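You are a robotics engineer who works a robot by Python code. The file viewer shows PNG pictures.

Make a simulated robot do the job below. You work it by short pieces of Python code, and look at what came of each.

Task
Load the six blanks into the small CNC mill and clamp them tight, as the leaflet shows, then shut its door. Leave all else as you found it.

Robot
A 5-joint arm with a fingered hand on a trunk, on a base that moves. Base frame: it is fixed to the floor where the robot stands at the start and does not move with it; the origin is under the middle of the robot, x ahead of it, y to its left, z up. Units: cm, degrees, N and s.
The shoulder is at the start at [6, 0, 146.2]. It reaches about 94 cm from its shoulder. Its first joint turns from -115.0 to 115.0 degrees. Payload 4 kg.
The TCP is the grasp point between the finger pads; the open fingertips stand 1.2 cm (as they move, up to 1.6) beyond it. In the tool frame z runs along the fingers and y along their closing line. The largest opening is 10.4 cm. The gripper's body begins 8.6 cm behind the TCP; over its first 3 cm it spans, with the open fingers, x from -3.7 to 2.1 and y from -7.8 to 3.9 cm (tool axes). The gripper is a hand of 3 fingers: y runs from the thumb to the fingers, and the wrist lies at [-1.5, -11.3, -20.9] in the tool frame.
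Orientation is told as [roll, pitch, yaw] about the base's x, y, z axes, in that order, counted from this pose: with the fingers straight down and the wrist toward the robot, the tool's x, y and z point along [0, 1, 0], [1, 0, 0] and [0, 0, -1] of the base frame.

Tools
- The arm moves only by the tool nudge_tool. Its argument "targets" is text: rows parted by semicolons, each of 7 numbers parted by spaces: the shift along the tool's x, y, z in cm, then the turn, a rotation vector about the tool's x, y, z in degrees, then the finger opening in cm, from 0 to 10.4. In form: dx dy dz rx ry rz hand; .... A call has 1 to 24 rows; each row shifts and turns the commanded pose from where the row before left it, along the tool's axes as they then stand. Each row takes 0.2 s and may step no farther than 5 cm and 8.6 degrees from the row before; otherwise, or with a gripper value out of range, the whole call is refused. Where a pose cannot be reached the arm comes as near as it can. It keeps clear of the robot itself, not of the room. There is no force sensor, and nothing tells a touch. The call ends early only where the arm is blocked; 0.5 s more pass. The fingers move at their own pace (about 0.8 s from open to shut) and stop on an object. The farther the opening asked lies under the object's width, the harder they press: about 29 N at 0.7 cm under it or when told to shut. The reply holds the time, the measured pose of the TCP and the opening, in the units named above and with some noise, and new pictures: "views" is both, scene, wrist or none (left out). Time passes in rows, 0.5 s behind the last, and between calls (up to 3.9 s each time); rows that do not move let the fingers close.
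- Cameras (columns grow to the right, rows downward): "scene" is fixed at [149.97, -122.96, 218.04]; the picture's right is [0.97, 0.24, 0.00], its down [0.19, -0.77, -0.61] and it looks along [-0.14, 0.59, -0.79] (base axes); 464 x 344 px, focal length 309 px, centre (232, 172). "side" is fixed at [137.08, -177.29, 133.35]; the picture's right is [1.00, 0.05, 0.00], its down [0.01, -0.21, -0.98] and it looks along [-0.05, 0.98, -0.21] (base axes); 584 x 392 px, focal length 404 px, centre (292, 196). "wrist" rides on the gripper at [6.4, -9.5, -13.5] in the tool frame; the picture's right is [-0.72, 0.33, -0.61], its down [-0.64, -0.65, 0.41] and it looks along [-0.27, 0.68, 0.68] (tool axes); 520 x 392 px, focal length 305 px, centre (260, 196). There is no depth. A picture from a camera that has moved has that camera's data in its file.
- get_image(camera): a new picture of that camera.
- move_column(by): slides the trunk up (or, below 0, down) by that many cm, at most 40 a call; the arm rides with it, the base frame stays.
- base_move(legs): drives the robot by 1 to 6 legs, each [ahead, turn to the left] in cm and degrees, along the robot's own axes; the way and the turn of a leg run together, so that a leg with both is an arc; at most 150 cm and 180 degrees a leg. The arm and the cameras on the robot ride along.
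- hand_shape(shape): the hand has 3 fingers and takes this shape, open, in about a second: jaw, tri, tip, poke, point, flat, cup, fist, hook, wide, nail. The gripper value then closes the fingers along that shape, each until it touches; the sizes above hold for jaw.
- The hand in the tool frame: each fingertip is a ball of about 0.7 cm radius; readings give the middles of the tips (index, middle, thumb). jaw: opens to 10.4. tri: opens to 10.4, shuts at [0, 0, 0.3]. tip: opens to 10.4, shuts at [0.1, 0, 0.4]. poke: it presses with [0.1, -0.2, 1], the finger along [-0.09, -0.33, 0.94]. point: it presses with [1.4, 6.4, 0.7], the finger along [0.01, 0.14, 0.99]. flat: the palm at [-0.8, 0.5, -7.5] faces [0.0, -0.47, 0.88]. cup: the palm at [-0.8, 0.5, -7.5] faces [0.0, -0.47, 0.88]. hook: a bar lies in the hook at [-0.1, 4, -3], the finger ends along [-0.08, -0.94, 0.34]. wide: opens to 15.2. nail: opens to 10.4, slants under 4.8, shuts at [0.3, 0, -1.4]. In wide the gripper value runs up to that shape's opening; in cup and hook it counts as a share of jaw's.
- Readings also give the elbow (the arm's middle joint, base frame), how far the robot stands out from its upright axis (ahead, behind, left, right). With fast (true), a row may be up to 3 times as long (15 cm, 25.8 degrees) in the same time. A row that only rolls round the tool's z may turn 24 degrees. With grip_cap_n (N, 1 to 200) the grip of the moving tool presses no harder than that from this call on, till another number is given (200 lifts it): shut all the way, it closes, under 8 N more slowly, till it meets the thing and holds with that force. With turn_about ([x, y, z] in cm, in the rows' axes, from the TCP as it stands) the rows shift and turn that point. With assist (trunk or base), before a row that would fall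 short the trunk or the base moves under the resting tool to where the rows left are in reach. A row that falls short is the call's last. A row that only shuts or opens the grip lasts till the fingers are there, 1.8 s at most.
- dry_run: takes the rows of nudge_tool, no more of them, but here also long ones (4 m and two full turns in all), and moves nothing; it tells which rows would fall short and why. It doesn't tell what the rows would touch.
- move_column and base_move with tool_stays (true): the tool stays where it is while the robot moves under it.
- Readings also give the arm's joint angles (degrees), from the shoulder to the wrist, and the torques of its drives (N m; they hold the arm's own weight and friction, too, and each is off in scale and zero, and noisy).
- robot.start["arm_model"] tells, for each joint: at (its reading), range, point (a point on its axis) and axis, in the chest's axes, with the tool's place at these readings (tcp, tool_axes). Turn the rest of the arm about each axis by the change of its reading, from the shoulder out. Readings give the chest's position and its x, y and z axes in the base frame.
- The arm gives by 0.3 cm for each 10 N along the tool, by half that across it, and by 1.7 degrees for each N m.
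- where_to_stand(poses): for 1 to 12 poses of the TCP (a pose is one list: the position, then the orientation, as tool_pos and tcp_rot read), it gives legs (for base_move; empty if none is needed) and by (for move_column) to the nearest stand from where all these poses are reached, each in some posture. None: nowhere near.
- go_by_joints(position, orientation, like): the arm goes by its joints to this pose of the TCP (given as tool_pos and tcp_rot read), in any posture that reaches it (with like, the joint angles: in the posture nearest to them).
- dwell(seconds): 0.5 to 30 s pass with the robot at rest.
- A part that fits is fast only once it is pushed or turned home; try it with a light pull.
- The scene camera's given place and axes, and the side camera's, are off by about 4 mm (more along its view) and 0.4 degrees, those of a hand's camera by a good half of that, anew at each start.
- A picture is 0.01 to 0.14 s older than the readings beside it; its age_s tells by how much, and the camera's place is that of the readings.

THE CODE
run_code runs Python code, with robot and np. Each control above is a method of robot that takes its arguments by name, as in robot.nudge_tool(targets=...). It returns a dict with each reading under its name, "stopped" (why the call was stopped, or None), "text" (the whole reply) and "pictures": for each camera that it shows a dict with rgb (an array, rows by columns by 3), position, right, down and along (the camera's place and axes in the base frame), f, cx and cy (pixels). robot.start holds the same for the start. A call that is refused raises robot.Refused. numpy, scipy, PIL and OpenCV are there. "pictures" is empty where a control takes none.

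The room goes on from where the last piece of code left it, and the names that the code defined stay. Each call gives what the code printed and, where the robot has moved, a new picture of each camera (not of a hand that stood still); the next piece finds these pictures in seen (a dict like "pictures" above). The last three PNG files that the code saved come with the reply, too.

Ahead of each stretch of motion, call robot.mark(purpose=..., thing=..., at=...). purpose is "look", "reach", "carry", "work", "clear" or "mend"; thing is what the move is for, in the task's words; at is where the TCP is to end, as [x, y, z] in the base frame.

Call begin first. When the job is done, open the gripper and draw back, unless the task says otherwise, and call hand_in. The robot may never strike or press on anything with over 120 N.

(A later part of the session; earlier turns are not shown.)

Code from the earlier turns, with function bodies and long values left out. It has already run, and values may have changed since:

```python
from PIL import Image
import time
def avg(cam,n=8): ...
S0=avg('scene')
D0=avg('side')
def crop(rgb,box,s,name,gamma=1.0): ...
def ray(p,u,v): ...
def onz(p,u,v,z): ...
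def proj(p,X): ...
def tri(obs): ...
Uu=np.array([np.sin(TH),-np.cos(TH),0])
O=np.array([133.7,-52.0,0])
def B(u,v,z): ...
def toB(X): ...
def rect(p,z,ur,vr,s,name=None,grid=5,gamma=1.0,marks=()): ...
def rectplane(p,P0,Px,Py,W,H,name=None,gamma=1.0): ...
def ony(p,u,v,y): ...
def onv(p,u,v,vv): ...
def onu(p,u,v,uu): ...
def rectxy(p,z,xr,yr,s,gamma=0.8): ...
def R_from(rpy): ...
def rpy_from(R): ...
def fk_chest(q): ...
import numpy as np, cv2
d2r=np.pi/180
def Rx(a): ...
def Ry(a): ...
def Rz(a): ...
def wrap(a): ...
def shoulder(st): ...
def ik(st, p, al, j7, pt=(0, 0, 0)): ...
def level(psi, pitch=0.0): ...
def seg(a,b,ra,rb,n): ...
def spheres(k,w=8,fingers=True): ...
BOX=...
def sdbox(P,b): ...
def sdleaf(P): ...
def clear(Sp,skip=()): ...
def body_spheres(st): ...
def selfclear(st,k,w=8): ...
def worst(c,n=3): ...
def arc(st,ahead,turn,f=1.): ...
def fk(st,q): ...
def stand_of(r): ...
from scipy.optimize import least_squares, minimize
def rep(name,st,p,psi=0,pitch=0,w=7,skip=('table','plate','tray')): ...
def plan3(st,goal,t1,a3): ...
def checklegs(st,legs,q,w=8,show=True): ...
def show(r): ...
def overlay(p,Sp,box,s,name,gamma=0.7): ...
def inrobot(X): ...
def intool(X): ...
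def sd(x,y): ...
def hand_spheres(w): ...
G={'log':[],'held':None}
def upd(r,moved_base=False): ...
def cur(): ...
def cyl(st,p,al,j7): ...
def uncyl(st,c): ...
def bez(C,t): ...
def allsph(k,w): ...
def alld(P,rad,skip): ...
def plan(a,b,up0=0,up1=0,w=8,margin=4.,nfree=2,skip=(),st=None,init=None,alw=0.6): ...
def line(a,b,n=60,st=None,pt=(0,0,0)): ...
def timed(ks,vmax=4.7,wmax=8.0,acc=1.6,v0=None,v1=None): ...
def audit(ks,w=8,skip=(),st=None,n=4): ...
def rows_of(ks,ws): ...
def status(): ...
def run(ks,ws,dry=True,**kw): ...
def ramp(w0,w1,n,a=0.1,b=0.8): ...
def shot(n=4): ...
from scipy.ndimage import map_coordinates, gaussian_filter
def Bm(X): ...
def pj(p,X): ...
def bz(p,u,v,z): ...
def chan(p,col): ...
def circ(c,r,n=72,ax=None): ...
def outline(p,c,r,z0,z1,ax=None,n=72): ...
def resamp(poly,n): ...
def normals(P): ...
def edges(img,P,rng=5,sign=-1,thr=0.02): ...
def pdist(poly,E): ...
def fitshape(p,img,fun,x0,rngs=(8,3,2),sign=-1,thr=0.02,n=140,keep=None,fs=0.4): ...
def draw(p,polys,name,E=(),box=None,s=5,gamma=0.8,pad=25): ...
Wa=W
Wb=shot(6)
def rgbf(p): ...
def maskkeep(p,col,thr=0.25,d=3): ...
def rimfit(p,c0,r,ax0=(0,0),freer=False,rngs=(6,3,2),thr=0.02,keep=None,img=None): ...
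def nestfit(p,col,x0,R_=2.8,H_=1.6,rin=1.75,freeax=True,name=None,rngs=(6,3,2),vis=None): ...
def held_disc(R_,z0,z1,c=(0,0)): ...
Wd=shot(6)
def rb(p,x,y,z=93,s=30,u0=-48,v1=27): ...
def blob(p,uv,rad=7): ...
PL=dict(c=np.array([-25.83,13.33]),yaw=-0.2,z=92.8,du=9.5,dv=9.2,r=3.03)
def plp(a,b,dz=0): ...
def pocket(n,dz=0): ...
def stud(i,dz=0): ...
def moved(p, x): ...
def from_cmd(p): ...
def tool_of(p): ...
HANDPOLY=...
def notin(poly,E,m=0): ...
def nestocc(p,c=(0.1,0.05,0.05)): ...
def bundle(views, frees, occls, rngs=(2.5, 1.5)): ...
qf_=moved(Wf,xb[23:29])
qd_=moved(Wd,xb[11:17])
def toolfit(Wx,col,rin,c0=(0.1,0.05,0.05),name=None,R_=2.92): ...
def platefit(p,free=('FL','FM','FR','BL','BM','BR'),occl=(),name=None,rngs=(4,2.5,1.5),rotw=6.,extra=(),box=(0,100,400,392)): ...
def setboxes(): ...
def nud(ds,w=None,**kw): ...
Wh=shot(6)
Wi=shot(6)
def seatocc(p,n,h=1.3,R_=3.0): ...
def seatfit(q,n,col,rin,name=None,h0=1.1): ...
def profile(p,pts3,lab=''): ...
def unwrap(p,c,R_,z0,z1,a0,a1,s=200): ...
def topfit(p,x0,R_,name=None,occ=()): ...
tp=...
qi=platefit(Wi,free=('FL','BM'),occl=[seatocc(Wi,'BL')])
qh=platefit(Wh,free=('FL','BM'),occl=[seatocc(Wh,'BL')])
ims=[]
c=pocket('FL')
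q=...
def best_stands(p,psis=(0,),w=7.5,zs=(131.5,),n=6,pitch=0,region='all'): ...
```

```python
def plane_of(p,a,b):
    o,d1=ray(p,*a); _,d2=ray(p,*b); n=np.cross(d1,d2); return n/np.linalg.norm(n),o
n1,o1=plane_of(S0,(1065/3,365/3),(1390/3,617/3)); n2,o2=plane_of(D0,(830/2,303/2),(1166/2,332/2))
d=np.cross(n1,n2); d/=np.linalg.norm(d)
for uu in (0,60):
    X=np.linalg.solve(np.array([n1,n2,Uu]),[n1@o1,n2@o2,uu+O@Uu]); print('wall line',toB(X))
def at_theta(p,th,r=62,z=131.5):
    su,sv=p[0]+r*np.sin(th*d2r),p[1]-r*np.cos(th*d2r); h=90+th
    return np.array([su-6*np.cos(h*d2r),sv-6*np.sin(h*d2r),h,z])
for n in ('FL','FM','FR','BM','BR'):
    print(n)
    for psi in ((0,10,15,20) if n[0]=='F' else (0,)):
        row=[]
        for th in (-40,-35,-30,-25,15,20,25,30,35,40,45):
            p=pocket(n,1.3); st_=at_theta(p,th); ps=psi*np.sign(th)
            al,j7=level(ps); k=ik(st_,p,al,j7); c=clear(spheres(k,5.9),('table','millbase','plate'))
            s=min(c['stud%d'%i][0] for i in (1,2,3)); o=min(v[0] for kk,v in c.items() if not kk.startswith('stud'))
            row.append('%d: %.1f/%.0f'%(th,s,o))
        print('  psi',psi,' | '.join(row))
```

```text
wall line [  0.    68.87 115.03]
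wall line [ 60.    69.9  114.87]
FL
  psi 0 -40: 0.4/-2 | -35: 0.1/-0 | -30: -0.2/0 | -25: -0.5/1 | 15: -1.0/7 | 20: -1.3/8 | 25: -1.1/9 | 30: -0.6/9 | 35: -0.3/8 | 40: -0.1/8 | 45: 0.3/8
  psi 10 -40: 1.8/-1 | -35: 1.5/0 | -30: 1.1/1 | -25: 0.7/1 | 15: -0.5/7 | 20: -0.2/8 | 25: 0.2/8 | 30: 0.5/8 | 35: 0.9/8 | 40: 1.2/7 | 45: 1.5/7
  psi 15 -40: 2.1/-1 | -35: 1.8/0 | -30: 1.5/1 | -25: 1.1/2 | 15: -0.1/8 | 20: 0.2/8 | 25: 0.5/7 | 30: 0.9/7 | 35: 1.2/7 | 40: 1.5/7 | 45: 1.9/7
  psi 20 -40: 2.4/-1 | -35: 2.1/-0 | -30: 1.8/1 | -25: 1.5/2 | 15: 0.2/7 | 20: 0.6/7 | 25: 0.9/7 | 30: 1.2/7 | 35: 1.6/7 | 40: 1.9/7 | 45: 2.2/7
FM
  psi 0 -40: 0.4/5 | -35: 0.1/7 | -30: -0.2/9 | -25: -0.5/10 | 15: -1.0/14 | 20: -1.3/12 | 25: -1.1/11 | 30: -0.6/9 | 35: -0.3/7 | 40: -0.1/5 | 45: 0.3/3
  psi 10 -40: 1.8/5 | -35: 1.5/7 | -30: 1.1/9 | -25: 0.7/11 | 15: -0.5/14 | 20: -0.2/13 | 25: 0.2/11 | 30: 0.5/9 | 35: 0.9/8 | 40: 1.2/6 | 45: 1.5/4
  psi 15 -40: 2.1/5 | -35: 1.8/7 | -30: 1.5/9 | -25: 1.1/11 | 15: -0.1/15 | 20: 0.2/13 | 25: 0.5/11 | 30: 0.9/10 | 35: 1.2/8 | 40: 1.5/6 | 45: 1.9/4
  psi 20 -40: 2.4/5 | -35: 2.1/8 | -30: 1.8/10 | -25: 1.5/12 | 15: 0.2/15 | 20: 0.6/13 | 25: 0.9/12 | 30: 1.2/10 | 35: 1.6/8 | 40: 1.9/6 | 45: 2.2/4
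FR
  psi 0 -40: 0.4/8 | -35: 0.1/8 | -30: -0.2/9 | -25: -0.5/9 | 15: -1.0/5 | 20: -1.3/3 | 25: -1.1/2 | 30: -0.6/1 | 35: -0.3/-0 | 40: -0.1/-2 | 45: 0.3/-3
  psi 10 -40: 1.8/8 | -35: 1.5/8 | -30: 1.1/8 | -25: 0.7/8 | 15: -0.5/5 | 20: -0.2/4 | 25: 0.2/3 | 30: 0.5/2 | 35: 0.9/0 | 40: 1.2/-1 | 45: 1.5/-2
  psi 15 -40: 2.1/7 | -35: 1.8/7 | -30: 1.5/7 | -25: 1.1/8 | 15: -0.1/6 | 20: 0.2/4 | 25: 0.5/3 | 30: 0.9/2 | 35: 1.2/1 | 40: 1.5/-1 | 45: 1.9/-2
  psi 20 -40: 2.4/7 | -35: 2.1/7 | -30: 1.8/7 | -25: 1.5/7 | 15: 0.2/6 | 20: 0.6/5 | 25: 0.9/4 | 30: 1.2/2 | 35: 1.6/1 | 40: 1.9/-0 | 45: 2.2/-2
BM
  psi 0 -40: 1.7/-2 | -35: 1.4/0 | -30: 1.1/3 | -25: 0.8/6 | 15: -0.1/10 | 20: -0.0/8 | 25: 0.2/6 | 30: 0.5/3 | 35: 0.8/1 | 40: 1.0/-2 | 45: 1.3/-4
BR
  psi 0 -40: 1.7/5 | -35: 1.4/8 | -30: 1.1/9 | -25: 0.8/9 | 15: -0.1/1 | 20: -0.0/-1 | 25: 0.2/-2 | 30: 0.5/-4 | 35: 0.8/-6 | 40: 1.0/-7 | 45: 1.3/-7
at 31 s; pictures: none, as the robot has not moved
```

```python
lib6=r'''
BOX['wall']=(-300,300,68.5,80,0,300)
ZT=77.95; NH=1.8
def selfclear(st,k,w=8):
    Sp=spheres(k,w); P=(Sp[:,:3]-np.array([st[0],st[1],0]))@Rz(st[2]); rr=Sp[:,3]
    a=min((sdbox(P[12:],(-16,17,-18,18,st[3]-17.5,st[3]-10))-rr[12:]).min(),(sdbox(P[12:],(-16,-1,-15,15,20,st[3]+8))-rr[12:]).min())
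    return float(min(a,2.5+(k['q'][0]+93)*0.3))
def arc_to(st,sh):
    f=lambda x:shoulder(arc(st,*x))[:2]-np.asarray(sh,float)
    d=np.asarray(sh)-shoulder(st)[:2]; a0=np.linalg.norm(d)*np.sign(d@[np.cos(st[2]*d2r),np.sin(st[2]*d2r)])
    return [least_squares(f,[a0,0]).x.tolist()]
def endof(st,legs):
    for a,t in legs: st=arc(st,a,t)
    return st
def legs_to(st,goal,n=2,x0=None,q=None,margin=5.,w=8,sign=0):
    # goal: (u,v,heading); smooth legs that keep the body (and the arm at q) clear
    goal=np.asarray(goal,float)
    if x0 is None:
        d=goal[:2]-st[:2]; L=np.linalg.norm(d)*(sign or np.sign(d@[np.cos(st[2]*d2r),np.sin(st[2]*d2r)])); x0=[[L/n,wrap(goal[2]-st[2])/n]]*n
    x0=np.array(x0,float); n=len(x0)
    def cl(s):
        Sp=body_spheres(s)
        if q is not None: Sp=np.vstack([Sp,allsph(fk(s,q),w)])
        return alld(Sp[:,:3],Sp[:,3],()).min()
    ca,cb=cl(st),cl(np.r_[goal,st[3]])
    def res(x):
        L=x.reshape(-1,2); s=st.copy(); pen=[]
        for a,t in L:
            for f in (.2,.4,.6,.8,1):
                s1=arc(s,a,t,f); m=min(margin,ca+0.15*np.linalg.norm(s1[:2]-st[:2]),cb+0.15*np.linalg.norm(s1[:2]-goal[:2]))
                pen.append(max(0,m-cl(s1)))
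            s=arc(s,a,t)
        return np.r_[(s[:2]-goal[:2])*10,wrap(s[2]-goal[2])*3,L[:,0]*0.05,L[:,1]*0.05,np.array(pen)*5]
    return least_squares(res,x0.ravel(),x_scale=10,diff_step=1e-4,max_nfev=40).x.reshape(-1,2).tolist()
def checklegs(st,legs,q,w=8,show=True):
    bb=(99,);ba=(99,);s=st.copy()
    for a,t in legs:
        for f in np.linspace(0,1,25):
            s1=arc(s,a,t,f)
            c=worst(clear(body_spheres(s1)),1)[0]
            if c[1]<bb[0]: bb=(c[1],c[0],s1.round(0).tolist())
            c=worst(clear(allsph(fk(s1,q),w)),1)[0]
            if c[1]<ba[0]: ba=(c[1],c[0],c[2],s1.round(0).tolist())
        s=arc(s,a,t)
    if show: print('legs',np.round(legs,1).tolist(),'end',s,'shoulder',shoulder(s),'body',bb,'arm',ba)
    return min(bb[0],ba[0])
def drive(legs,minclear=2.):
    c=checklegs(G['st'],legs,G['q'],G['w'])
    if c<minclear: raise RuntimeError('legs too close')
    r=robot.base_move(legs=[[round(float(a),1),round(float(t),1)] for a,t in legs]); upd(r,True); status()
    if r['stopped']: print(r['text']); raise RuntimeError('stopped')
    return r
def ride(st_from,st_to,pose):
    # the same arm posture, seen from another stand
    p,al,j7=pose; d=Rz(st_to[2]-st_from[2])@(np.asarray(p,float)-np.array([st_from[0],st_from[1],st_from[3]]))
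    return (d+np.array([st_to[0],st_to[1],st_to[3]]),al,j7)
def mk(purpose,thing,p): robot.mark(purpose=purpose,thing=thing,at=Bm(p).round(1).tolist())
def discfit(p,col,x0,R_=2.9,zfix=None,zw=0,name=None,occ=(),rin=None,tilt=False,coarse=True):
    x=np.array([*x0,0,0],float); z0=x[2] if zfix is None else zfix; ig=rgbf(p); ic=chan(p,col)
    def keep(E):
        m=notin(HANDPOLY if G.get('w',9)<6.5 else HANDOPEN,E,1)
        for o in occ: m&=notin(o,E,2)
        return E[m]
    ax=lambda x:(x[3],x[4],1)
    if coarse:
        for rg in (14,7,3):
            fun=lambda y:outline(p,y[:2],R_,z0-1.62,z0); E=keep(edges(ic,resamp(fun(x),140),rg,-1,0.03))
            x[:2]=least_squares(lambda y:pdist(fun(y),E),x[:2],loss='cauchy',f_scale=max(.5,rg/5)).x; x[2]=z0
    fun=lambda x:pj(p,circ(x[:3],R_,72,ax(x)))
    for rg in (2.5,2,1.5):
        E=keep(edges(ig,resamp(fun(x),160),rg,0,0.015))
        def res(x):
            d=pdist(fun(x),E); return np.r_[np.sign(d)*0.4*np.sqrt(np.log1p((d/0.4)**2)),(x[2]-z0)*zw,x[3:]*(10 if tilt else 3000)]
        x=least_squares(res,x).x
    d=pdist(fun(x),E); inl=abs(d)<0.8
    if name: draw(p,[fun(x)]+([pj(p,circ(x[:3],rin,72,ax(x)))] if rin else []),name,E,s=5)
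    print('disc',x[:3],'tilt',np.degrees(x[3:]),'n',inl.sum(),len(d),'rms %.2f'%np.sqrt((d[inl]**2).mean()))
    return x[:3]
HANDOPEN=np.array([[252,190],[295,148],[340,132],[360,120],[520,150],[520,392],[440,392],[385,315],[310,348],[255,372],[188,362],[188,325],[258,295],[280,245],[290,222],[255,212]],np.float32)
def findcol(p,col,near,z,thr=0.3,rad=7):
    m=(chan(p,col)>thr).astype(np.uint8); n,lab,stt,cen=cv2.connectedComponentsWithStats(m); best=None
    for i in range(1,n):
        if stt[i,4]<60: continue
        X=bz(p,cen[i,0]+.5,cen[i,1]+.5,z); d=np.linalg.norm(X[:2]-np.asarray(near)[:2])
        if d<rad and (best is None or stt[i,4]>best[0]): best=(stt[i,4],X)
    return best[1]
'''
open('lib6.py','w').write(lib6); exec(lib6)
for n,col,near in (('red1','r',(68,3)),('yellow2','y',(71,18.5))): print(n,findcol(D0,col,near,78.9))
print('y1 check',findcol(D0,'y',(38,5),78.9))
legs=[[24,3]]; sB=endof(G['st'],legs)
hov=((66.5,2.5,88.5),*level(12)); trav=ride(sB,G['st'],hov); print(trav)
checklegs(G['st'],legs,ik(G['st'],*trav)['q'])
ks=timed(plan(cur(),trav,up0=2,up1=0,w=8,margin=5,nfree=3,init=[[10,-20,0,0,0],[0,-30,0,0,0],[-10,-20,5,0,0]])); audit(ks,8)
print(np.array([np.r_[k['p'],k['al'],k['q']] for k in ks]).round(0)[::2])
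back=arc_to(sB,(13,-45.5)); checklegs(sB,back,ik(G['st'],*trav)['q'])
```

```text
red1 [67.9   3.72 78.9 ]
yellow2 [71.65 18.75 78.9 ]
y1 check [38.25  6.18 78.9 ]
(array([ 48.  , -12.61,  88.5 ]), np.float64(52.03030667087927), np.float64(-15.089641204894823))
legs [[24, 3]] end [ 22.35 -33.53  33.6  131.47] shoulder [ 27.35 -30.21 131.47] body (13.5, 'leg1', [16.0, -38.0, 33.0, 131.0]) arm (9.4, 'table', 34, [8.0, -43.0, 31.0, 131.0])
rows 25 ok True lim 17.8 Dmax 63.4 self 2.1 [('rwall', (-6.2, 8, 30)), ('stud1', (2.7, 0, 54)), ('stud2', (5.7, 4, 34)), ('stud3', (5.9, 6, 34))]
[[-35.  17. 102.  54. -93.  66.  62.  16.   0.]
 [-31.  13. 105.  59. -92.  55.  77.  17.   2.]
 [-22.  12. 106.  62. -86.  48.  88.  16.   3.]
 [-13.  13. 106.  64. -78.  44.  96.  13.   4.]
 [ -4.  12. 105.  64. -69.  42. 102.  10.   5.]
 [  5.  11. 104.  64. -60.  40. 108.   6.   5.]
 [ 13.   9. 103.  63. -50.  40. 112.   1.   4.]
 [ 22.   5. 102.  62. -40.  40. 116.  -4.   4.]
 [ 29.   1. 100.  61. -30.  42. 119. -10.   2.]
 [ 36.  -5.  98.  59. -20.  44. 120. -16.  -0.]
 [ 43. -10.  95.  56. -11.  49. 120. -23.  -4.]
 [ 47. -14.  91.  53.  -5.  57. 115. -30. -11.]
 [ 48. -13.  88.  52.  -6.  62. 111. -31. -15.]]
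legs [[-21.0, 59.4]] end [ 13.31 -51.49  93.   131.47] shoulder [ 13.   -45.5  131.47] body (14.0, 'leg1', [21.0, -35.0, 39.0, 131.0]) arm (-0.1, 'rwall', 39, [13.0, -51.0, 93.0, 131.0])
at 31 s; pictures: none, as the robot has not moved
```

```python
lib7=r'''
def minclear(path,w,skip=(),step=6):
    Sp=np.array([allsph(k,w) for k in path[::step]]).reshape(-1,4); return alld(Sp[:,:3],Sp[:,3],skip).min()
def swing(a,b,up0=0,up1=0,w=8,margin=5.,st=None,zv=99.,skip=(),alv=68.):
    st=G['st'] if st is None else st
    c0=cyl(st,*a); c1=cyl(st,*b); cp=cyl(st,np.array([-1.,0,0]),0,0); e=np.array([0,0,1.,0,0])
    pre=[c0]+([c0+e*up0] if up0 else []); post=([c1+e*up1] if up1 else [])+[c1]
    lin=np.array([pre[-1]+(post[0]-pre[-1])*(i+1)/4 for i in range(3)])
    rv=cp[1]-11; ts=np.linspace(0,1,40); f=np.clip((cp[0]-c0[0])/(c1[0]-c0[0]),0,1)
    def res(x):
        cs=bez(np.array(pre+list(lin+x.reshape(3,5))+post),ts); da=cs[:,0]-cp[0]
        wgt=np.exp(-(da/14)**2); rlim=rv+np.maximum(0,np.abs(da)-10)*1.2
        return np.r_[np.maximum(0,cs[:,1]-rlim)*3,wgt*(cs[:,2]-zv)*0.5,wgt*(cs[:,3]-alv)*0.3,(np.diff(cs,axis=0)*[0.8,1,1,.6,.6]).ravel(),np.maximum(0,rv-2-cs[:,1])*2]
    x=least_squares(res,np.zeros(15)).x
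    return plan(a,b,up0,up1,w,margin,3,skip,st,init=x.reshape(3,5))
def brief(ks,step=2): print(np.array([np.r_[k['p'],k['al'],k['q']] for k in ks[::step]]).round(0).astype(int).tolist())
'''
open('lib7.py','w').write(lib7); exec(lib7)
legs=[[20,-14]]; sB=endof(G['st'],legs)
hov=((66.8,2.9,88.5),*level(12)); trav=ride(sB,G['st'],hov); print(trav)
checklegs(G['st'],legs,ik(G['st'],*trav)['q'])
ks=timed(swing(cur(),trav,up0=2,w=8)); audit(ks,8); brief(ks)
back=arc_to(sB,(12.5,-42.5)); checklegs(sB,back,ik(G['st'],*trav)['q'])
```

```text
(array([37.17,  4.94, 88.5 ]), np.float64(52.03030667087927), np.float64(-15.089641204894823))
legs [[20, -14]] end [ 20.3  -38.29  16.6  131.47] shoulder [ 26.05 -36.58 131.47] body (14.6, 'leg1', [10.0, -42.0, 24.0, 131.0]) arm (6.4, 'tray', 54, [2.0, -46.0, 31.0, 131.0])
rows 160 ok False lim -66.5 Dmax 69.3 self -23.1 [('lbody', (-4.6, 5, 39)), ('handle', (-3.4, 7, 21)), ('stud1', (1.5, 0, 54)), ('tray', (2.6, 156, 54))]
[[-36, 17, 101, 53, -94, 68, 61, 15, 1], [-41, 11, 101, 56, -101, 65, 66, 15, 7], [-46, 3, 101, 58, -108, 62, 71, 15, 13], [-49, -6, 101, 61, -114, 60, 76, 16, 18], [-52, -15, 101, 64, -121, 57, 80, 16, 24], [-53, -24, 101, 68, -131, 54, 87, 17, 32], [-52, -33, 100, 71, -139, 52, 91, 18, 39], [-50, -42, 100, 75, -148, 50, 96, 19, 46], [-46, -51, 100, 79, -156, 48, 101, 20, 54], [-41, -59, 100, 83, -165, 46, 105, 22, 61], [-34, -65, 100, 87, -173, 44, 110, 23, 69], [-27, -70, 100, 92, 176, 42, 115, 25, 79], [-18, -73, 99, 98, 166, 40, 120, 28, 89], [-8, -73, 99, 105, 153, 39, 126, 31, 100], [0, -70, 99, 114, 140, 39, 131, 34, 113], [7, -63, 98, 125, 126, 41, 136, 38, 128], [9, -55, 98, 138, 116, 47, 140, 42, 141], [8, -48, 98, 152, 117, 56, 140, 46, 149], [7, -45, 98, 159, 130, 62, 138, 49, 150], [7, -44, 97, 162, 145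, 65, 138, 50, 149], [7, -44, 97, 163, 167, 66, 137, 51, 149], [7, -44, 97, 164, -168, 67, 137, 51, 148], [7, -44, 97, 165, -142, 67, 137, 51, 147], [7, -44, 97, 165, -142, 67, 137, 51, 147], [7, -43, 97, 168, -134, 69, 135, 54, 145], [7, -43, 97, 168, 48, 70, 134, 55, 144], [7, -43, 97, 168, 48, 70, 134, 55, 144], [7, -43, 97, 168, 48, 70, 134, 55, 144], [7, -43, 97, 168, 48, 70, 134, 55, 144], [7, -43, 97, 168, 48, 70, 134, 55, 144], [7, -43, 97, 168, 48, 70, 134, 55, 144], [7, -43, 97, 168, 48, 70, 134, 55, 144], [7, -43, 97, 168, 48, 70, 134, 55, 144], [7, -43, 97, 168, 48, 70, 134, 55, 144], [7, -43, 97, 168, 48, 70, 134, 55, 144], [7, -43, 97, 168, 48, 70, 134, 55, 144], [7, -43, 97, 171, 60, 72, 132, 57, 139], [7, -43, 97, 171, -118, 72, 132, 58, 138], [7, -43, 97, 171, -118, 72, 132, 58, 138], [7, -43, 97, 171, -118, 72, 132, 58, 138], [7, -43, 97, 171, -118, 72, 132, 58, 138], [7, -43, 97, 171, -118, 72, 132, 58, 138], [7, -43, 97, 171, -118, 72, 132, 58, 138], [7, -43, 97, 171, -118, 72, 132, 58, 138], [7, -43, 97, 171, -118, 72, 132, 58, 138], [7, -43, 97, 171, -118, 72, 132, 58, 138], [7, -43, 97, 171, -118, 72, 132, 58, 138], [7, -43, 97, 171, -118, 72, 132, 58, 138], [7, -44, 97, 173, -104, 74, 130, 60, 131], [6, -44, 97, 175, -89, 75, 128, 61, 123], [5, -44, 97, 175, -99, 76, 126, 64, 116], [4, -44, 97, 175, -104, 76, 125, 65, 114], [2, -42, 97, 176, -105, 76, 120, 70, 101], [0, -39, 97, 175, -92, 76, 114, 74, 88], [0, -35, 97, 174, -78, 77, 110, 77, 76], [2, -31, 97, 172, -67, 77, 105, 80, 67], [5, -28, 97, 170, -51, 78, 100, 83, 55], [10, -25, 96, 168, -39, 79, 95, 85, 46], [16, -24, 96, 166, -27, 79, 90, 87, 36], [23, -25, 96, 163, -12, 81, 83, 89, 24], [30, -28, 96, 159, 3, 82, 76, 92, 13], [37, -34, 95, 155, 19, 84, 67, 94, 0], [42, -42, 95, 151, 32,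 86, 59, 95, -10], [44, -51, 94, 146, 43, 88, 52, 96, -20], [45, -61, 94, 141, 55, 91, 43, 97, -30], [44, -70, 93, 134, 65, 93, 34, 97, -40], [42, -79, 91, 123, 74, 95, 27, 91, -51], [46, -81, 90, 109, 72, 88, 39, 72, -56], [53, -75, 88, 100, 63, 83, 50, 57, -55], [58, -67, 87, 94, 54, 80, 57, 47, -52], [61, -59, 87, 89, 43, 77, 64, 38, -48], [63, -49, 86, 85, 35, 75, 69, 31, -44], [63, -40, 86, 81, 24, 73, 74, 23, -39], [61, -31, 86, 77, 15, 72, 79, 17, -35], [58, -22, 85, 74, 6, 71, 83, 11, -31], [53, -14, 85, 71, -2, 70, 86, 5, -27], [48, -7, 85, 68, -12, 69, 91, -2, -22], [41, -1, 85, 63, -22, 68, 95, -9, -17], [33, 5, 86, 58, -30, 66, 99, -18, -12], [36, 5, 88, 52, -27, 65, 100, -23, -15]]
legs [[-14.0, 67.9]] end [ 11.92 -48.47  84.49 131.47] shoulder [ 12.5  -42.5  131.47] body (15.9, 'leg1', [17.0, -40.0, 34.0, 131.0]) arm (-5.8, 'rwall', 30, [12.0, -48.0, 82.0, 131.0])
at 31 s; pictures: none, as the robot has not moved
```

```python
lib7=r'''
from scipy.interpolate import BSpline
def minclear(path,w,skip=(),step=6):
    Sp=np.array([allsph(k,w) for k in path[::step]]).reshape(-1,4); return alld(Sp[:,:3],Sp[:,3],skip).min()
def bsp(C,t):
    n=len(C); k=min(3,n-1); kn=np.r_[np.zeros(k),np.linspace(0,1,n-k+1),np.ones(k)]
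    return BSpline(kn,C,k)(t)
def band(cs,up0=0,up1=0,w=8,margin=5.,st=None,skip=(),nfree=5,bound=7.,slope=0.3):
    # cs: a safe polyline in cylinder coordinates
    st=G['st'] if st is None else st; cs=np.array(cs,float); e=np.array([0,0,1.,0,0]); wt=np.array([0.8,1,1,.6,.6])
    c0,c1=cs[0],cs[-1]; pre=[c0]+([c0+e*up0] if up0 else []); post=([c1+e*up1] if up1 else [])+[c1]
    P=np.array([pre[-1]]+list(cs[1:-1])+[post[0]]); s=np.r_[0,np.cumsum(np.linalg.norm(np.diff(P,axis=0)*wt,axis=1))]
    t=np.linspace(0,s[-1],nfree+2)[1:-1]; x0=np.stack([np.interp(t,s,P[:,j]) for j in range(5)],1); ts=np.linspace(0,1,36)
    def dist(ks):
        Sp=np.array([allsph(k,w) for k in ks]); F=Sp.reshape(-1,4)
        return alld(F[:,:3],F[:,3],skip).reshape(-1,len(ks),Sp.shape[1]).min(2)
    k0,k1=uncyl(st,c0),uncyl(st,c1); de=dist([k0,k1])
    def res(x):
        C=np.array(pre+list(x0+x.reshape(-1,5))+post); cc=bsp(C,ts); ks=[uncyl(st,c) for c in cc]; Pp=np.array([k['p'] for k in ks])
        m=np.minimum(margin,np.minimum(de[:,:1]+slope*np.linalg.norm(Pp-k0['p'],axis=1),de[:,1:]+slope*np.linalg.norm(Pp-k1['p'],axis=1))-0.05)
        lim=[max(0,5-k['lim'])+max(0,k['D']-68) for k in ks[4:-4]]; sc=[max(0,2.5-selfclear(st,k,w)) for k in ks[4:-4]]
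        return np.concatenate([(np.diff(C,axis=0)*wt).ravel()*0.35,(np.diff(C,2,axis=0)*wt).ravel()*0.35,4*np.maximum(0,m-dist(ks)).ravel(),2*np.array(lim),3*np.array(sc)])
    x=least_squares(res,np.full(x0.size,1e-3),bounds=(-bound,bound),x_scale=3,max_nfev=25,ftol=1e-3).x
    return [uncyl(st,c) for c in bsp(np.array(pre+list(x0+x.reshape(-1,5))+post),np.linspace(0,1,300))]
def swing(a,b,up0=0,up1=0,w=8,margin=5.,st=None,zv=99.,skip=(),alv=68.):
    st=G['st'] if st is None else st
    c0=cyl(st,*a); c1=cyl(st,*b); cp=cyl(st,np.array([-1.,0,0]),0,0); rv=cp[1]-11; j=(c0[4]+c1[4])/2
    mill,tab=(c0,c1) if c0[0]>c1[0] else (c1,c0)
    V=[[min(mill[0],cp[0]+24),rv+12,max(zv+3,min(mill[2],104)),alv-8,j],[min(mill[0],cp[0]+10),rv,zv,alv,j],[max(tab[0],cp[0]-12),rv,zv-2,alv,j],[max(tab[0],cp[0]-28),min(tab[1],rv+10),max(tab[2],zv-4),alv-6,j]]
    if c0[0]<c1[0]: V=V[::-1]
    return band([c0]+V+[c1],up0,up1,w,margin,st,skip)
def route(poses,**kw):
    st=kw.get('st'); st=G['st'] if st is None else st
    return band([cyl(st,*p) for p in poses],**kw)
def brief(ks,step=3): print(np.array([np.r_[k['p'],k['al'],k['q'][0]] for k in ks[::step]]).round(0).astype(int).tolist())
def mid_stand(s0,s1,a):
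    # arc of length a from s0, then one arc back to s1
    f=lambda x:(arc(arc(s0,a,x[0]),x[1],x[2])-s1)[:3]
    x=least_squares(f,[0,-a,0]).x; return [[a,x[0]]],[[x[1],x[2]]]
'''
open('lib7.py','w').write(lib7); exec(lib7)
A3=np.array([8.5,-46,42,G['st'][3]])
for a in (12,16,20,25,30):
    f,b=mid_stand(G['st'],A3,a); s_=endof(G['st'],f); print(np.round(f,1),np.round(b,1),s_); rep('red1',s_,(68,3.3,79.6),12)
rep('FM',A3,pocket('FM',1.3),12,w=5.9)
```

```text
[[ 12.  -47.1]] [[-5.5 58.5]] [ 13.6  -44.85 -16.5  131.47]
red1 th -44.7 q [-62.  92.  51.  -1. -15.] D 65.9 True [('leg2', 3.8, 44), ('leaf', 12.5, 39), ('rwall', 39.3, 5)] self 11.9
[[ 16.  -39.9]] [[-9.6 51.3]] [ 17.43 -43.38  -9.29 131.47]
red1 th -43.6 q [-56.  86.  67. -10. -15.] D 62.1 True [('leg2', 3.8, 44), ('leaf', 12.5, 39), ('rwall', 40.3, 4)] self 12.2
[[ 20.  -32.5]] [[-13.8  43.9]] [ 21.14 -41.39  -1.9  131.47]
red1 th -42.8 q [-49.  81.  79. -19. -15.] D 58.2 True [('leg2', 3.8, 44), ('leaf', 12.5, 39), ('rwall', 40.9, 3)] self 11.7
[[ 25. -23.]] [[-19.   34.4]] [ 25.49 -38.15   7.63 131.47]
red1 th -42.5 q [-40.  78.  93. -29. -15.] D 53.2 True [('leg2', 3.8, 44), ('leaf', 12.4, 39), ('rwall', 41.1, 1)] self 12.0
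[[ 30.  -13.1]] [[-24.2  24.5]] [ 29.36 -34.08  17.5  131.47]
red1 th -43.4 q [-29.  76. 105. -39. -15.] D 48.2 True [('leg2', 3.8, 44), ('leaf', 12.5, 39), ('rwall', 40.3, 0)] self 13.6
FM th 36.9 q [-85.  62.  89.  -9. -15.] D 54.9 True [('stud2', 1.2, 44), ('millbase', 4.1, 34), ('stud1', 4.3, 39)] self 4.9
at 31 s; pictures: none, as the robot has not moved
```

```python
legs,_=mid_stand(G['st'],A3,27); sB=endof(G['st'],legs)
hov=((67.0,2.6,88.5),*level(12)); trav=ride(sB,G['st'],hov); print(trav)
t=time.time(); ks=timed(swing(cur(),trav,up0=2,w=7.5)); print(time.time()-t); c1=audit(ks,7.5); brief(ks,2)
checklegs(G['st'],legs,ik(G['st'],*trav)['q'])
```

```text
(array([26.92,  3.82, 88.5 ]), np.float64(52.03030667087927), np.float64(-15.089641204894823))
25.54069232940674
rows 21 ok True lim 4.8 Dmax 63.1 self 2.2 [('stud1', (3.3, 0, 54)), ('tray', (3.8, 20, 34)), ('rwall', (4.8, 10, 49)), ('stud2', (4.9, 3, 44))]
[[-34, 18, 102, 53, -93], [-30, 12, 104, 57, -92], [-24, 5, 105, 61, -91], [-17, -1, 105, 65, -88], [-10, -7, 103, 69, -84], [-3, -12, 101, 73, -76], [5, -12, 97, 72, -63], [12, -7, 94, 67, -51], [18, -1, 91, 60, -43], [24, 2, 89, 54, -38], [27, 4, 88, 52, -36]]
legs [[27.0, -19.1]] end [ 27.1  -36.62  11.53 131.47] shoulder [ 32.98 -35.42 131.47] body (14.6, 'leg1', [10.0, -42.0, 24.0, 131.0]) arm (3.9, 'tray', 34, [2.0, -46.0, 31.0, 131.0])
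at 31 s; pictures: none, as the robot has not moved
```

```python
mk('reach','red nest',(68,3.3,79.6))
r=run(ks,ramp(6.4,7.8,len(ks),0.3,0.9)); Wtray=shot(4)
drive(legs); W=shot(4); q=from_cmd(W)
X=findcol(q,'r',(68,3),79); print(X)
X=discfit(q,'r',[X[0],X[1],ZT+NH],zw=20,name='a.png',rin=2.1); discfit(W,'r',X,zw=0)
crop(Wtray['rgb'],(0,0,520,392),2,'b.png')
```

```text
t 36.0 stopped None tcp [26.81  3.75 88.64] meas-cmd [-0.11 -0.07  0.14] rot err [-0.01 -0.08  0.27] w 7.75 q [-36.3  61.7 111.6 -31.2 -15.2] al 52.1 th -23.1 tq [  0.77 -18.12  -2.33  -0.85  -0.01] st [  2.02 -46.28  30.6  131.48]
legs [[27.0, -19.1]] end [ 27.1  -36.62  11.53 131.48] shoulder [ 32.98 -35.42 131.48] body (14.6, 'leg1', [10.0, -42.0, 24.0, 131.0]) arm (3.9, 'tray', 34, [2.0, -46.0, 31.0, 131.0])
t 38.2 stopped None tcp [67.02  2.73 88.56] meas-cmd [0. 0. 0.] rot err [0. 0. 0.] w 7.78 q [-36.2  61.9 111.7 -31.7 -14.7] al 51.9 th -42.5 tq [  0.16 -18.48  -2.82  -0.73   0.05] st [ 27.19 -36.26  11.3  131.53]
[67.76  3.37 79.  ]
disc [67.93  3.49 79.77] tilt [-0.  0.] n 159 160 rms 0.30
disc [67.89  3.38 79.65] tilt [-0.  0.] n 157 160 rms 0.30
at 38 s; pictures: scene, wrist, side, a.png, b.png
```

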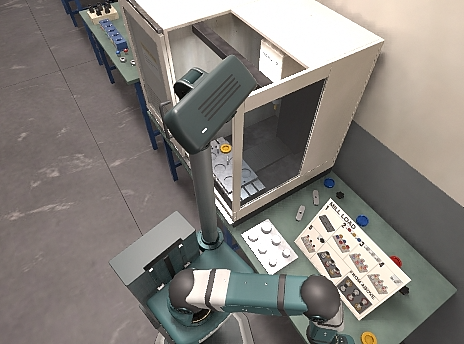

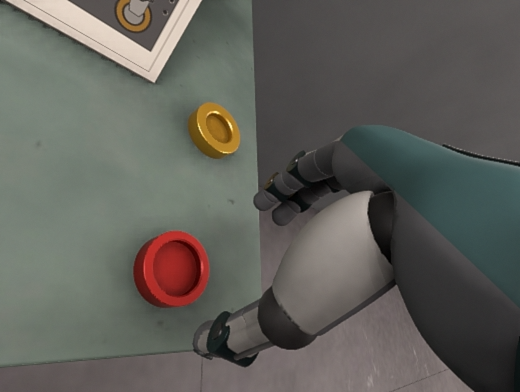

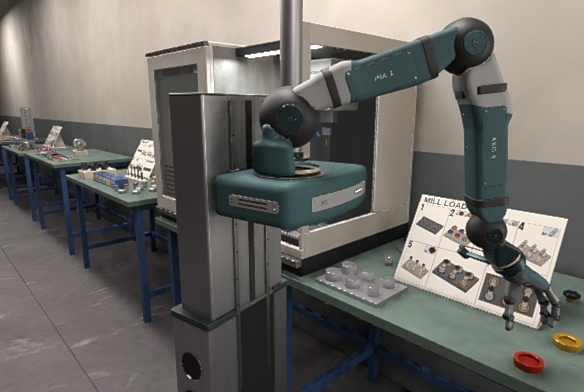

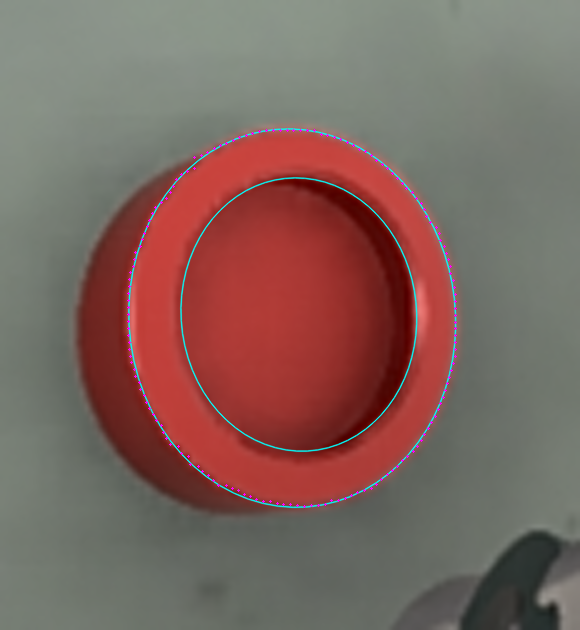

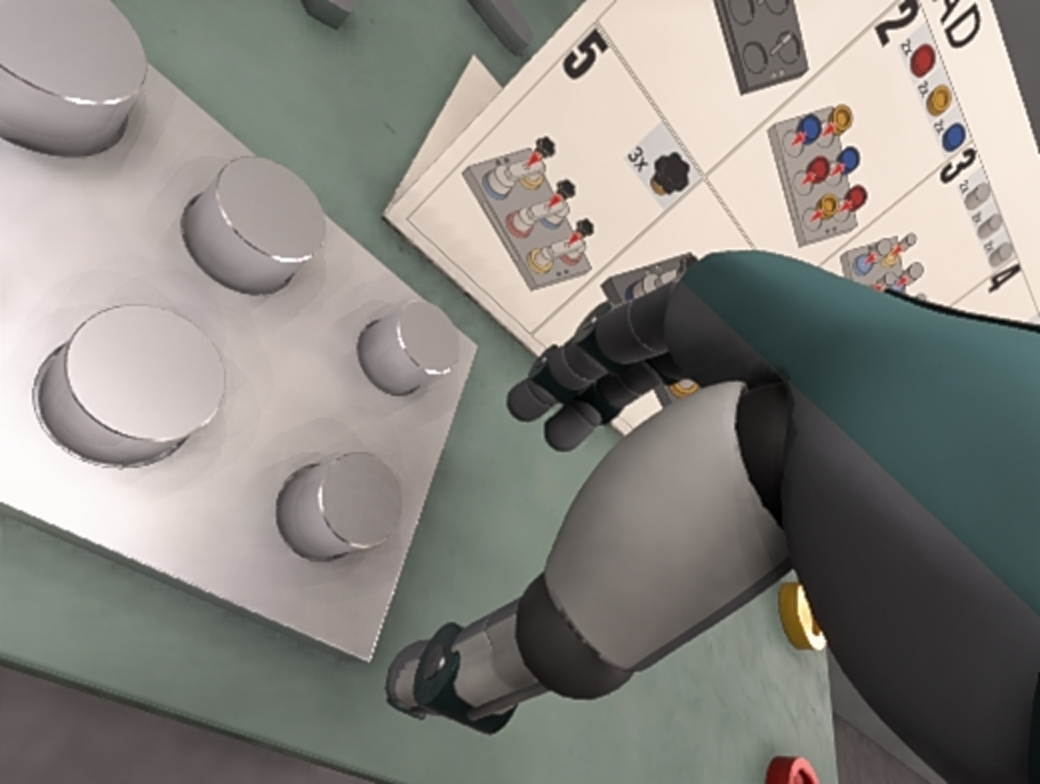

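```python
def grasp(P,psi,w_open,w_close,cap=20,pt=(-0.05,0,0.35),pitch=0,vmax=3.5,above=3.5):
    al,j7=level(psi,pitch); kk=ik(G['st'],P,al,j7,pt=pt)
    c0=cyl(G['st'],*cur()); c1=cyl(G['st'],kk['p'],al,j7); e=np.array([0,0,1.,0,0])
    h=max(c0[2]-c1[2],0); C=np.array([c0,c1+e*max(h*0.75,above),c1+e*min(above,h*0.5),c1])
    ks=timed([uncyl(G['st'],c) for c in bez(C,np.linspace(0,1,80))],vmax=vmax,acc=1.3,v1=0.6)
    audit(ks,w_open,skip=('table','millbase','tray'))
    return run(ks+[ks[-1]],list(ramp(G['w'],w_open,len(ks),0,0.4))+[w_close],grip_cap_n=cap)
def inhand(W,col,ztop,R_=2.9,name='a.png',rin=None):
    # the gripped disc still rests on its support: top at ztop
    q=from_cmd(W); tp,tR=W['cp'],W['cR']; X0=tp+tR@np.array([0,0,0.35]); X0[2]=ztop
    X=discfit(q,col,X0,R_,zw=8,name=name,rin=rin,coarse=False); c=(X-tp)@tR; ax=np.array([0,0,1.])@tR
    print('in tool',c,'axis',ax); return c,ax
r=grasp([X[0],X[1],ZT+1.3],12,7.8,4.6); print(r['fingertips'])
W=shot(4); hc,hax=inhand(W,'r',ZT+NH,rin=2.1)
```

```text
rows 6 ok True lim 37.0 Dmax 51.0 self 12.4 [('leg2', (3.8, 5, 44)), ('leaf', (12.0, 5, 39)), ('rwall', (40.8, 5, 1)), ('bar', (50.7, 0, 4))]
t 41.1 stopped None tcp [67.69  3.49 79.41] meas-cmd [-0.15 -0.05 -0.18] rot err [ 0.37  0.03 -0.21] w 4.92 q [-36.2  77.2  98.1 -33.4 -14.7] al 51.9 th -42.5 tq [  0.84 -19.8   -2.64  -0.62   0.01] st [ 27.23 -36.28  11.3  131.51]
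[[0.62, 3.32, 0.4], [-1.15, 3.2, 0.39], [-0.01, -3.26, 0.25]]
disc [68.02  3.42 79.78] tilt [-0. -0.] n 62 63 rms 0.17
in tool [-0.25 -0.02 -0.15] axis [-0.16 -0.   -0.99]
at 41 s; pictures: scene, wrist, side, a.png
```

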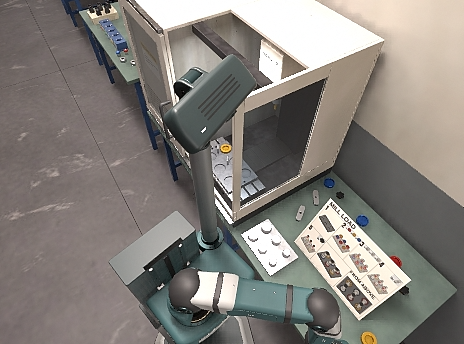

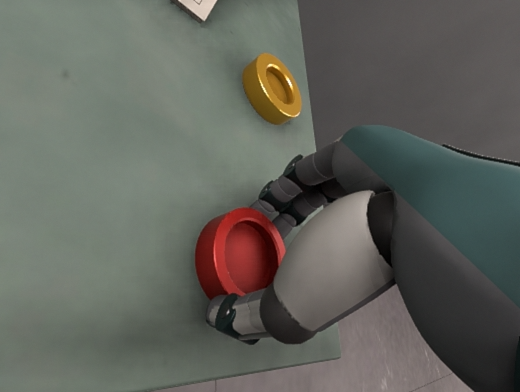

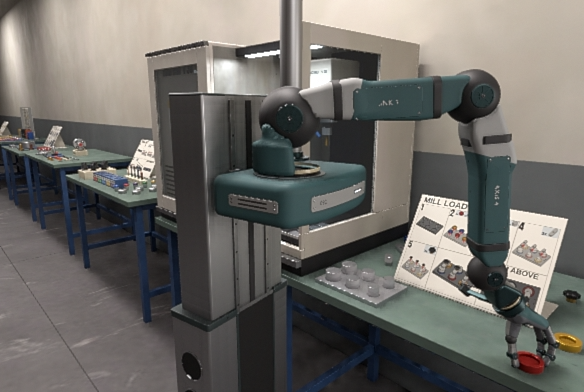

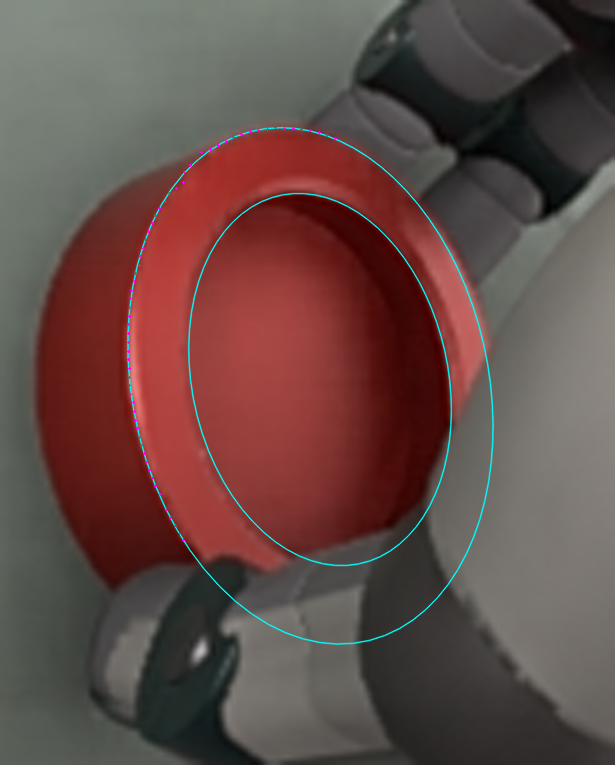

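```python
lib8=r'''
HANDFRONT=np.array([[283,245],[305,212],[340,195],[340,132],[360,120],[520,150],[520,392],[440,392],[385,315],[310,348],[255,348],[203,332],[203,298],[218,290],[262,283],[272,280],[275,262]],np.float32)
def discfit(p,col,x0,R_=2.9,zfix=None,zw=0,name=None,occ=(),rin=None,tilt=False,coarse=True,mask=None,ax0=(0,0),rngs=(2.5,2,1.5),H_=1.62,s=5):
    x=np.array([*x0,*ax0],float); z0=x[2] if zfix is None else zfix; ig=rgbf(p)
    mask=HANDOPEN if mask is None else mask
    def keep(E):
        m=notin(mask,E,1)
        for o in occ: m&=notin(o,E,2)
        return E[m]
    ax=lambda x:(x[3],x[4],1)
    if coarse:
        ic=chan(p,col)
        for rg in (14,7,3):
            fun=lambda y:outline(p,y[:2],R_,z0-H_,z0); E=keep(edges(ic,resamp(fun(x),140),rg,-1,0.03))
            x[:2]=least_squares(lambda y:pdist(fun(y),E),x[:2],loss='cauchy',f_scale=max(.5,rg/5)).x; x[2]=z0
    fun=lambda x:pj(p,circ(x[:3],R_,72,ax(x)))
    for rg in rngs:
        E=keep(edges(ig,resamp(fun(x),160),rg,0,0.012))
        def res(x):
            d=pdist(fun(x),E); return np.r_[np.sign(d)*0.4*np.sqrt(np.log1p((d/0.4)**2)),(x[2]-z0)*zw,(x[3:]-ax0)*(10 if tilt else 3000)]
        x=least_squares(res,x).x
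    d=pdist(fun(x),E); inl=abs(d)<0.8
    if name: draw(p,[fun(x)]+([pj(p,circ(x[:3],rin,72,ax(x)))] if rin else []),name,E,s=s)
    print('disc',x[:3],'tilt',np.degrees(x[3:]),'n',inl.sum(),len(d),'rms %.2f'%np.sqrt((d[inl]**2).mean()))
    G['tilt']=x[3:]
    return x[:3]
def inhand(W,col,ztop,R_=2.9,name='a.png',rin=None,rngs=(5,3,2,1.5)):
    q=from_cmd(W); tp,tR=W['cp'],W['cR']; X0=tp+tR@np.array([-0.05,0,0.35]); X0[2]=ztop
    X=discfit(q,col,X0,R_,zw=8,name=name,rin=rin,coarse=False,mask=HANDFRONT,rngs=rngs); c=(X-tp)@tR; ax=np.array([0,0,1.])@tR
    print('in tool',c,'axis',ax); return c,ax
def refit(q,col,hc,hax,R_=2.9,name=None,occ=(),tilt=False,zw=8):
    tp,tR=tool_of(q); a=tR@hax
    occ=list(occ)+[outline(q,stud(i),0.55,PL['z']+1,PL['z']+6.3) for i in range(3) if 2<(Bm(stud(i,6.3))-q['position'])@q['along']<(Bm(tp)-q['position'])@q['along']]
    X=discfit(q,col,tp+tR@hc,R_,zw=zw,name=name,coarse=False,mask=HANDFRONT,ax0=(a[0]/a[2],a[1]/a[2]),occ=occ,tilt=tilt)
    print('in tool now',(X-tp)@tR,'was',hc); return X
def heldocc(p,hc,hax,R_=2.95,H_=1.8):
    tp,tR=tool_of(p); X=tp+tR@hc; return outline(p,X[:2],R_,X[2]-H_,X[2],tR@hax)
def held_cyl(hc,hax,R_,H_):
    h=min(H_/2,R_/2); out=[]
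    for d in np.linspace(h,H_-h,1 if H_<2.2 else 3): out+=[np.r_[P,h+0.05] for P in circ(hc-hax*d,R_-h,8,hax)]
    return np.array(out)
SEATED={'BL':'y'}
def seatocc(p,n,h=1.35,R_=3.05): c=pocket(n); return outline(p,c,R_,c[2],c[2]+h)
def locate(W,occl=(),name=None,hs={}):
    vis=lambda n:(Bm(pocket(n))-W['position'])@W['along']>6
    free=[n for n in ('FL','FM','FR','BL','BM','BR') if n not in SEATED]
    ig=rgbf(W); extra=[(lambda q,n=n:pj(q,circ(pocket(n,1.3),2.9)),ig,0,0.015,pocket(n)) for n in SEATED] if len(free)<4 else []
    occ=list(occl)+([seatocc(W,n) for n in SEATED if vis(n)] if not extra else [])
    return platefit(W,free,occ,name,extra=extra)
'''
open('lib8.py','w').write(lib8); exec(lib8)
hc,hax=inhand(W,'r',ZT+NH,rin=2.1); G['held']=held_cyl(hc,hax,2.9,1.8)
mk('carry','red nest',pocket('FM',1.3))
_,_=0,0
back=legs_to(G['st'],A3[:3],n=1); sA=endof(G['st'],back); print(back,sA)
trav=ride(sA,G['st'],((27,0,91),*level(12)));print(trav)
ks=timed(plan(cur(),trav,up0=7,w=5,nfree=0)); audit(ks,5,skip=('table',))
c=checklegs(G['st'],back,ks[-1]['q'],5)
if c>4:
    run(ks,4.6); drive(back)
    tgt=ik(G['st'],pocket('FM',4.0),*level(12),pt=hc)
    ks=timed(swing(cur(),(tgt['p'],*level(12)),up1=9,w=5,zv=100)); audit(ks,5); brief(ks,2)
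```

```text
disc [67.97  3.39 79.85] tilt [-0. -0.] n 86 87 rms 0.26
in tool [-0.23 -0.07 -0.23] axis [-0.16 -0.   -0.99]
[[-21.360672834879527, 31.123357315052676]] [  8.41 -45.81  42.42 131.51]
(array([66.82, -6.67, 91.  ]), np.float64(52.03030667087927), np.float64(-15.089641204894823))
rows 7 ok True lim 20.8 Dmax 50.1 self 11.8 [('leg2', (4.7, 0, 65)), ('leaf', (13.3, 0, 38)), ('tray', (25.0, 0, 31)), ('rwall', (40.8, 0, 1))]
legs [[-21.4, 31.1]] end [  8.41 -45.81  42.42 131.51] shoulder [ 12.83 -41.76 131.51] body (15.8, 'leg1', [16.0, -41.0, 29.0, 132.0]) arm (5.9, 'tray', 68, [10.0, -44.0, 39.0, 132.0])
t 42.9 stopped None tcp [66.74 -6.78 91.08] meas-cmd [-0.08 -0.11  0.08] rot err [ 0.21  0.11 -0.14] w 4.96 q [-28.3  55.8 126.2 -40.  -14.9] al 52.0 th -50.4 tq [  0.93 -16.44  -1.33  -0.78   0.01] st [ 27.24 -36.29  11.3  131.5 ]
legs [[-21.4, 31.1]] end [  8.42 -45.82  42.42 131.5 ] shoulder [ 12.85 -41.77 131.5 ] body (15.9, 'leg1', [16.0, -41.0, 29.0, 132.0]) arm (5.9, 'tray', 65, [9.0, -45.0, 41.0, 132.0])
t 45.3 stopped None tcp [26.59 -0.18 91.02] meas-cmd [0. 0. 0.] rot err [0. 0. 0.] w 4.97 q [-28.2  55.8 126.1 -39.9 -14.9] al 52.0 th -19.4 tq [  0.36 -17.37  -1.39  -0.84  -0.02] st [  7.88 -46.03  42.4  131.48]
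rows 18 ok True lim 4.8 Dmax 53.9 self 2.3 [('stud2', (1.3, 17, 44)), ('plate', (2.1, 17, 69)), ('stud1', (4.6, 17, 39)), ('rwall', (4.9, 6, 21))]
[[25, -1, 91, 54, -30], [18, -4, 93, 61, -38], [11, -9, 96, 69, -50], [4, -12, 99, 73, -63], [-5, -9, 102, 69, -75], [-12, -4, 104, 63, -80], [-19, 2, 105, 58, -83], [-25, 8, 102, 53, -84], [-26, 9, 97, 52, -84]]
at 45 s; pictures: scene, wrist, side, a.png
```

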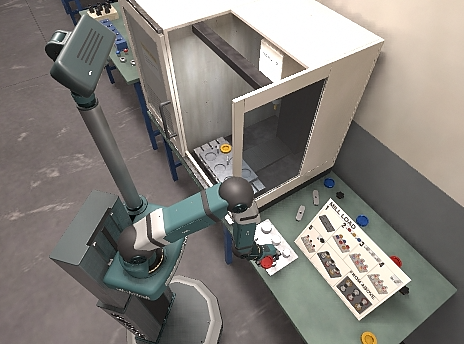

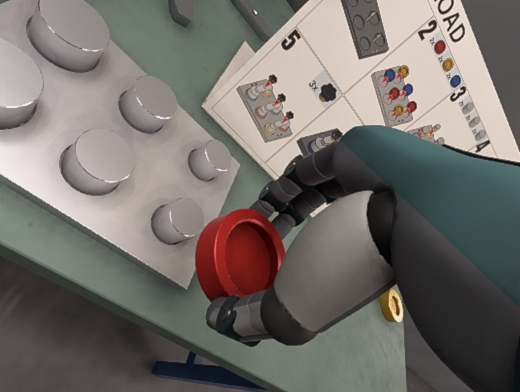

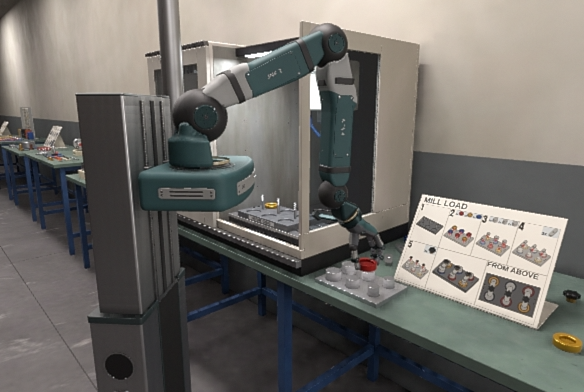

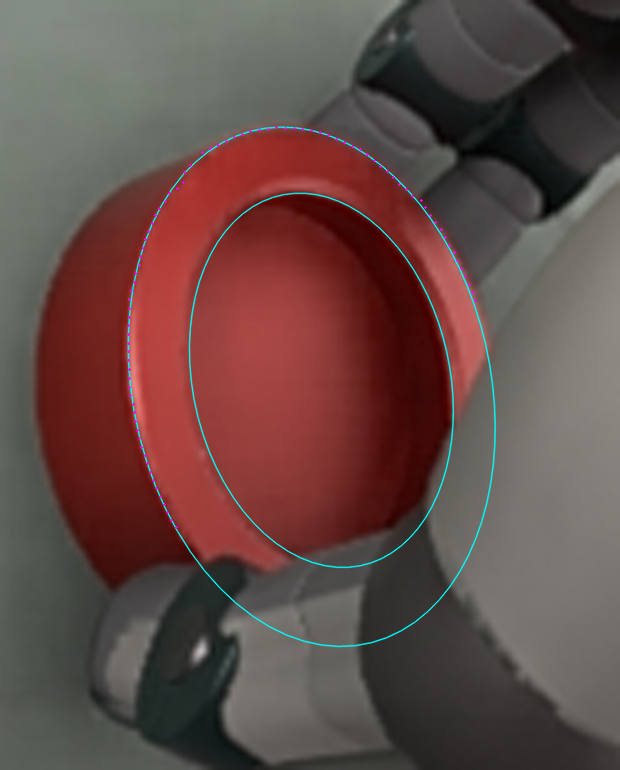

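```python
Wtray2=shot(4)
r=run(ks,4.6); W=shot(5)
q=locate(W,[heldocc(W,hc,hax)],'a.png'); X=refit(q,'r',hc,hax,name='b.png'); print('nest-pocket',X-pocket('FM'), 'tool-cmd',tool_of(q)[0]-W['cp'])
refit(q,'r',hc,hax,tilt=True,zw=8);
```

```text
t 49.5 stopped None tcp [-25.99   8.76  95.99] meas-cmd [-0.1   0.16 -0.16] rot err [-0.07 -0.2   0.13] w 4.96 q [-84.2  59.2  90.7  -7.7 -15.2] al 52.2 th 36.6 tq [  0.96 -21.66  -5.59  -0.99   0.02] st [  7.89 -46.04  42.4  131.46]
platefit [-0.01  0.06 -0.14  0.08 -0.04 -0.06] n 191 205 rms 0.33
disc [-25.85   8.85  96.02] tilt [-0.27 -0.16] n 63 74 rms 0.22
in tool now [-0.34 -0.   -0.12] was [-0.23 -0.07 -0.23]
nest-pocket [-0.14  0.16  3.61] tool-cmd [-0.18  0.01 -0.3 ]
disc [-25.85   8.76  96.11] tilt [-1.72 -0.05] n 73 82 rms 0.40
in tool now [-0.29 -0.06 -0.22] was [-0.23 -0.07 -0.23]
at 50 s; pictures: scene, wrist, side, a.png, b.png
```

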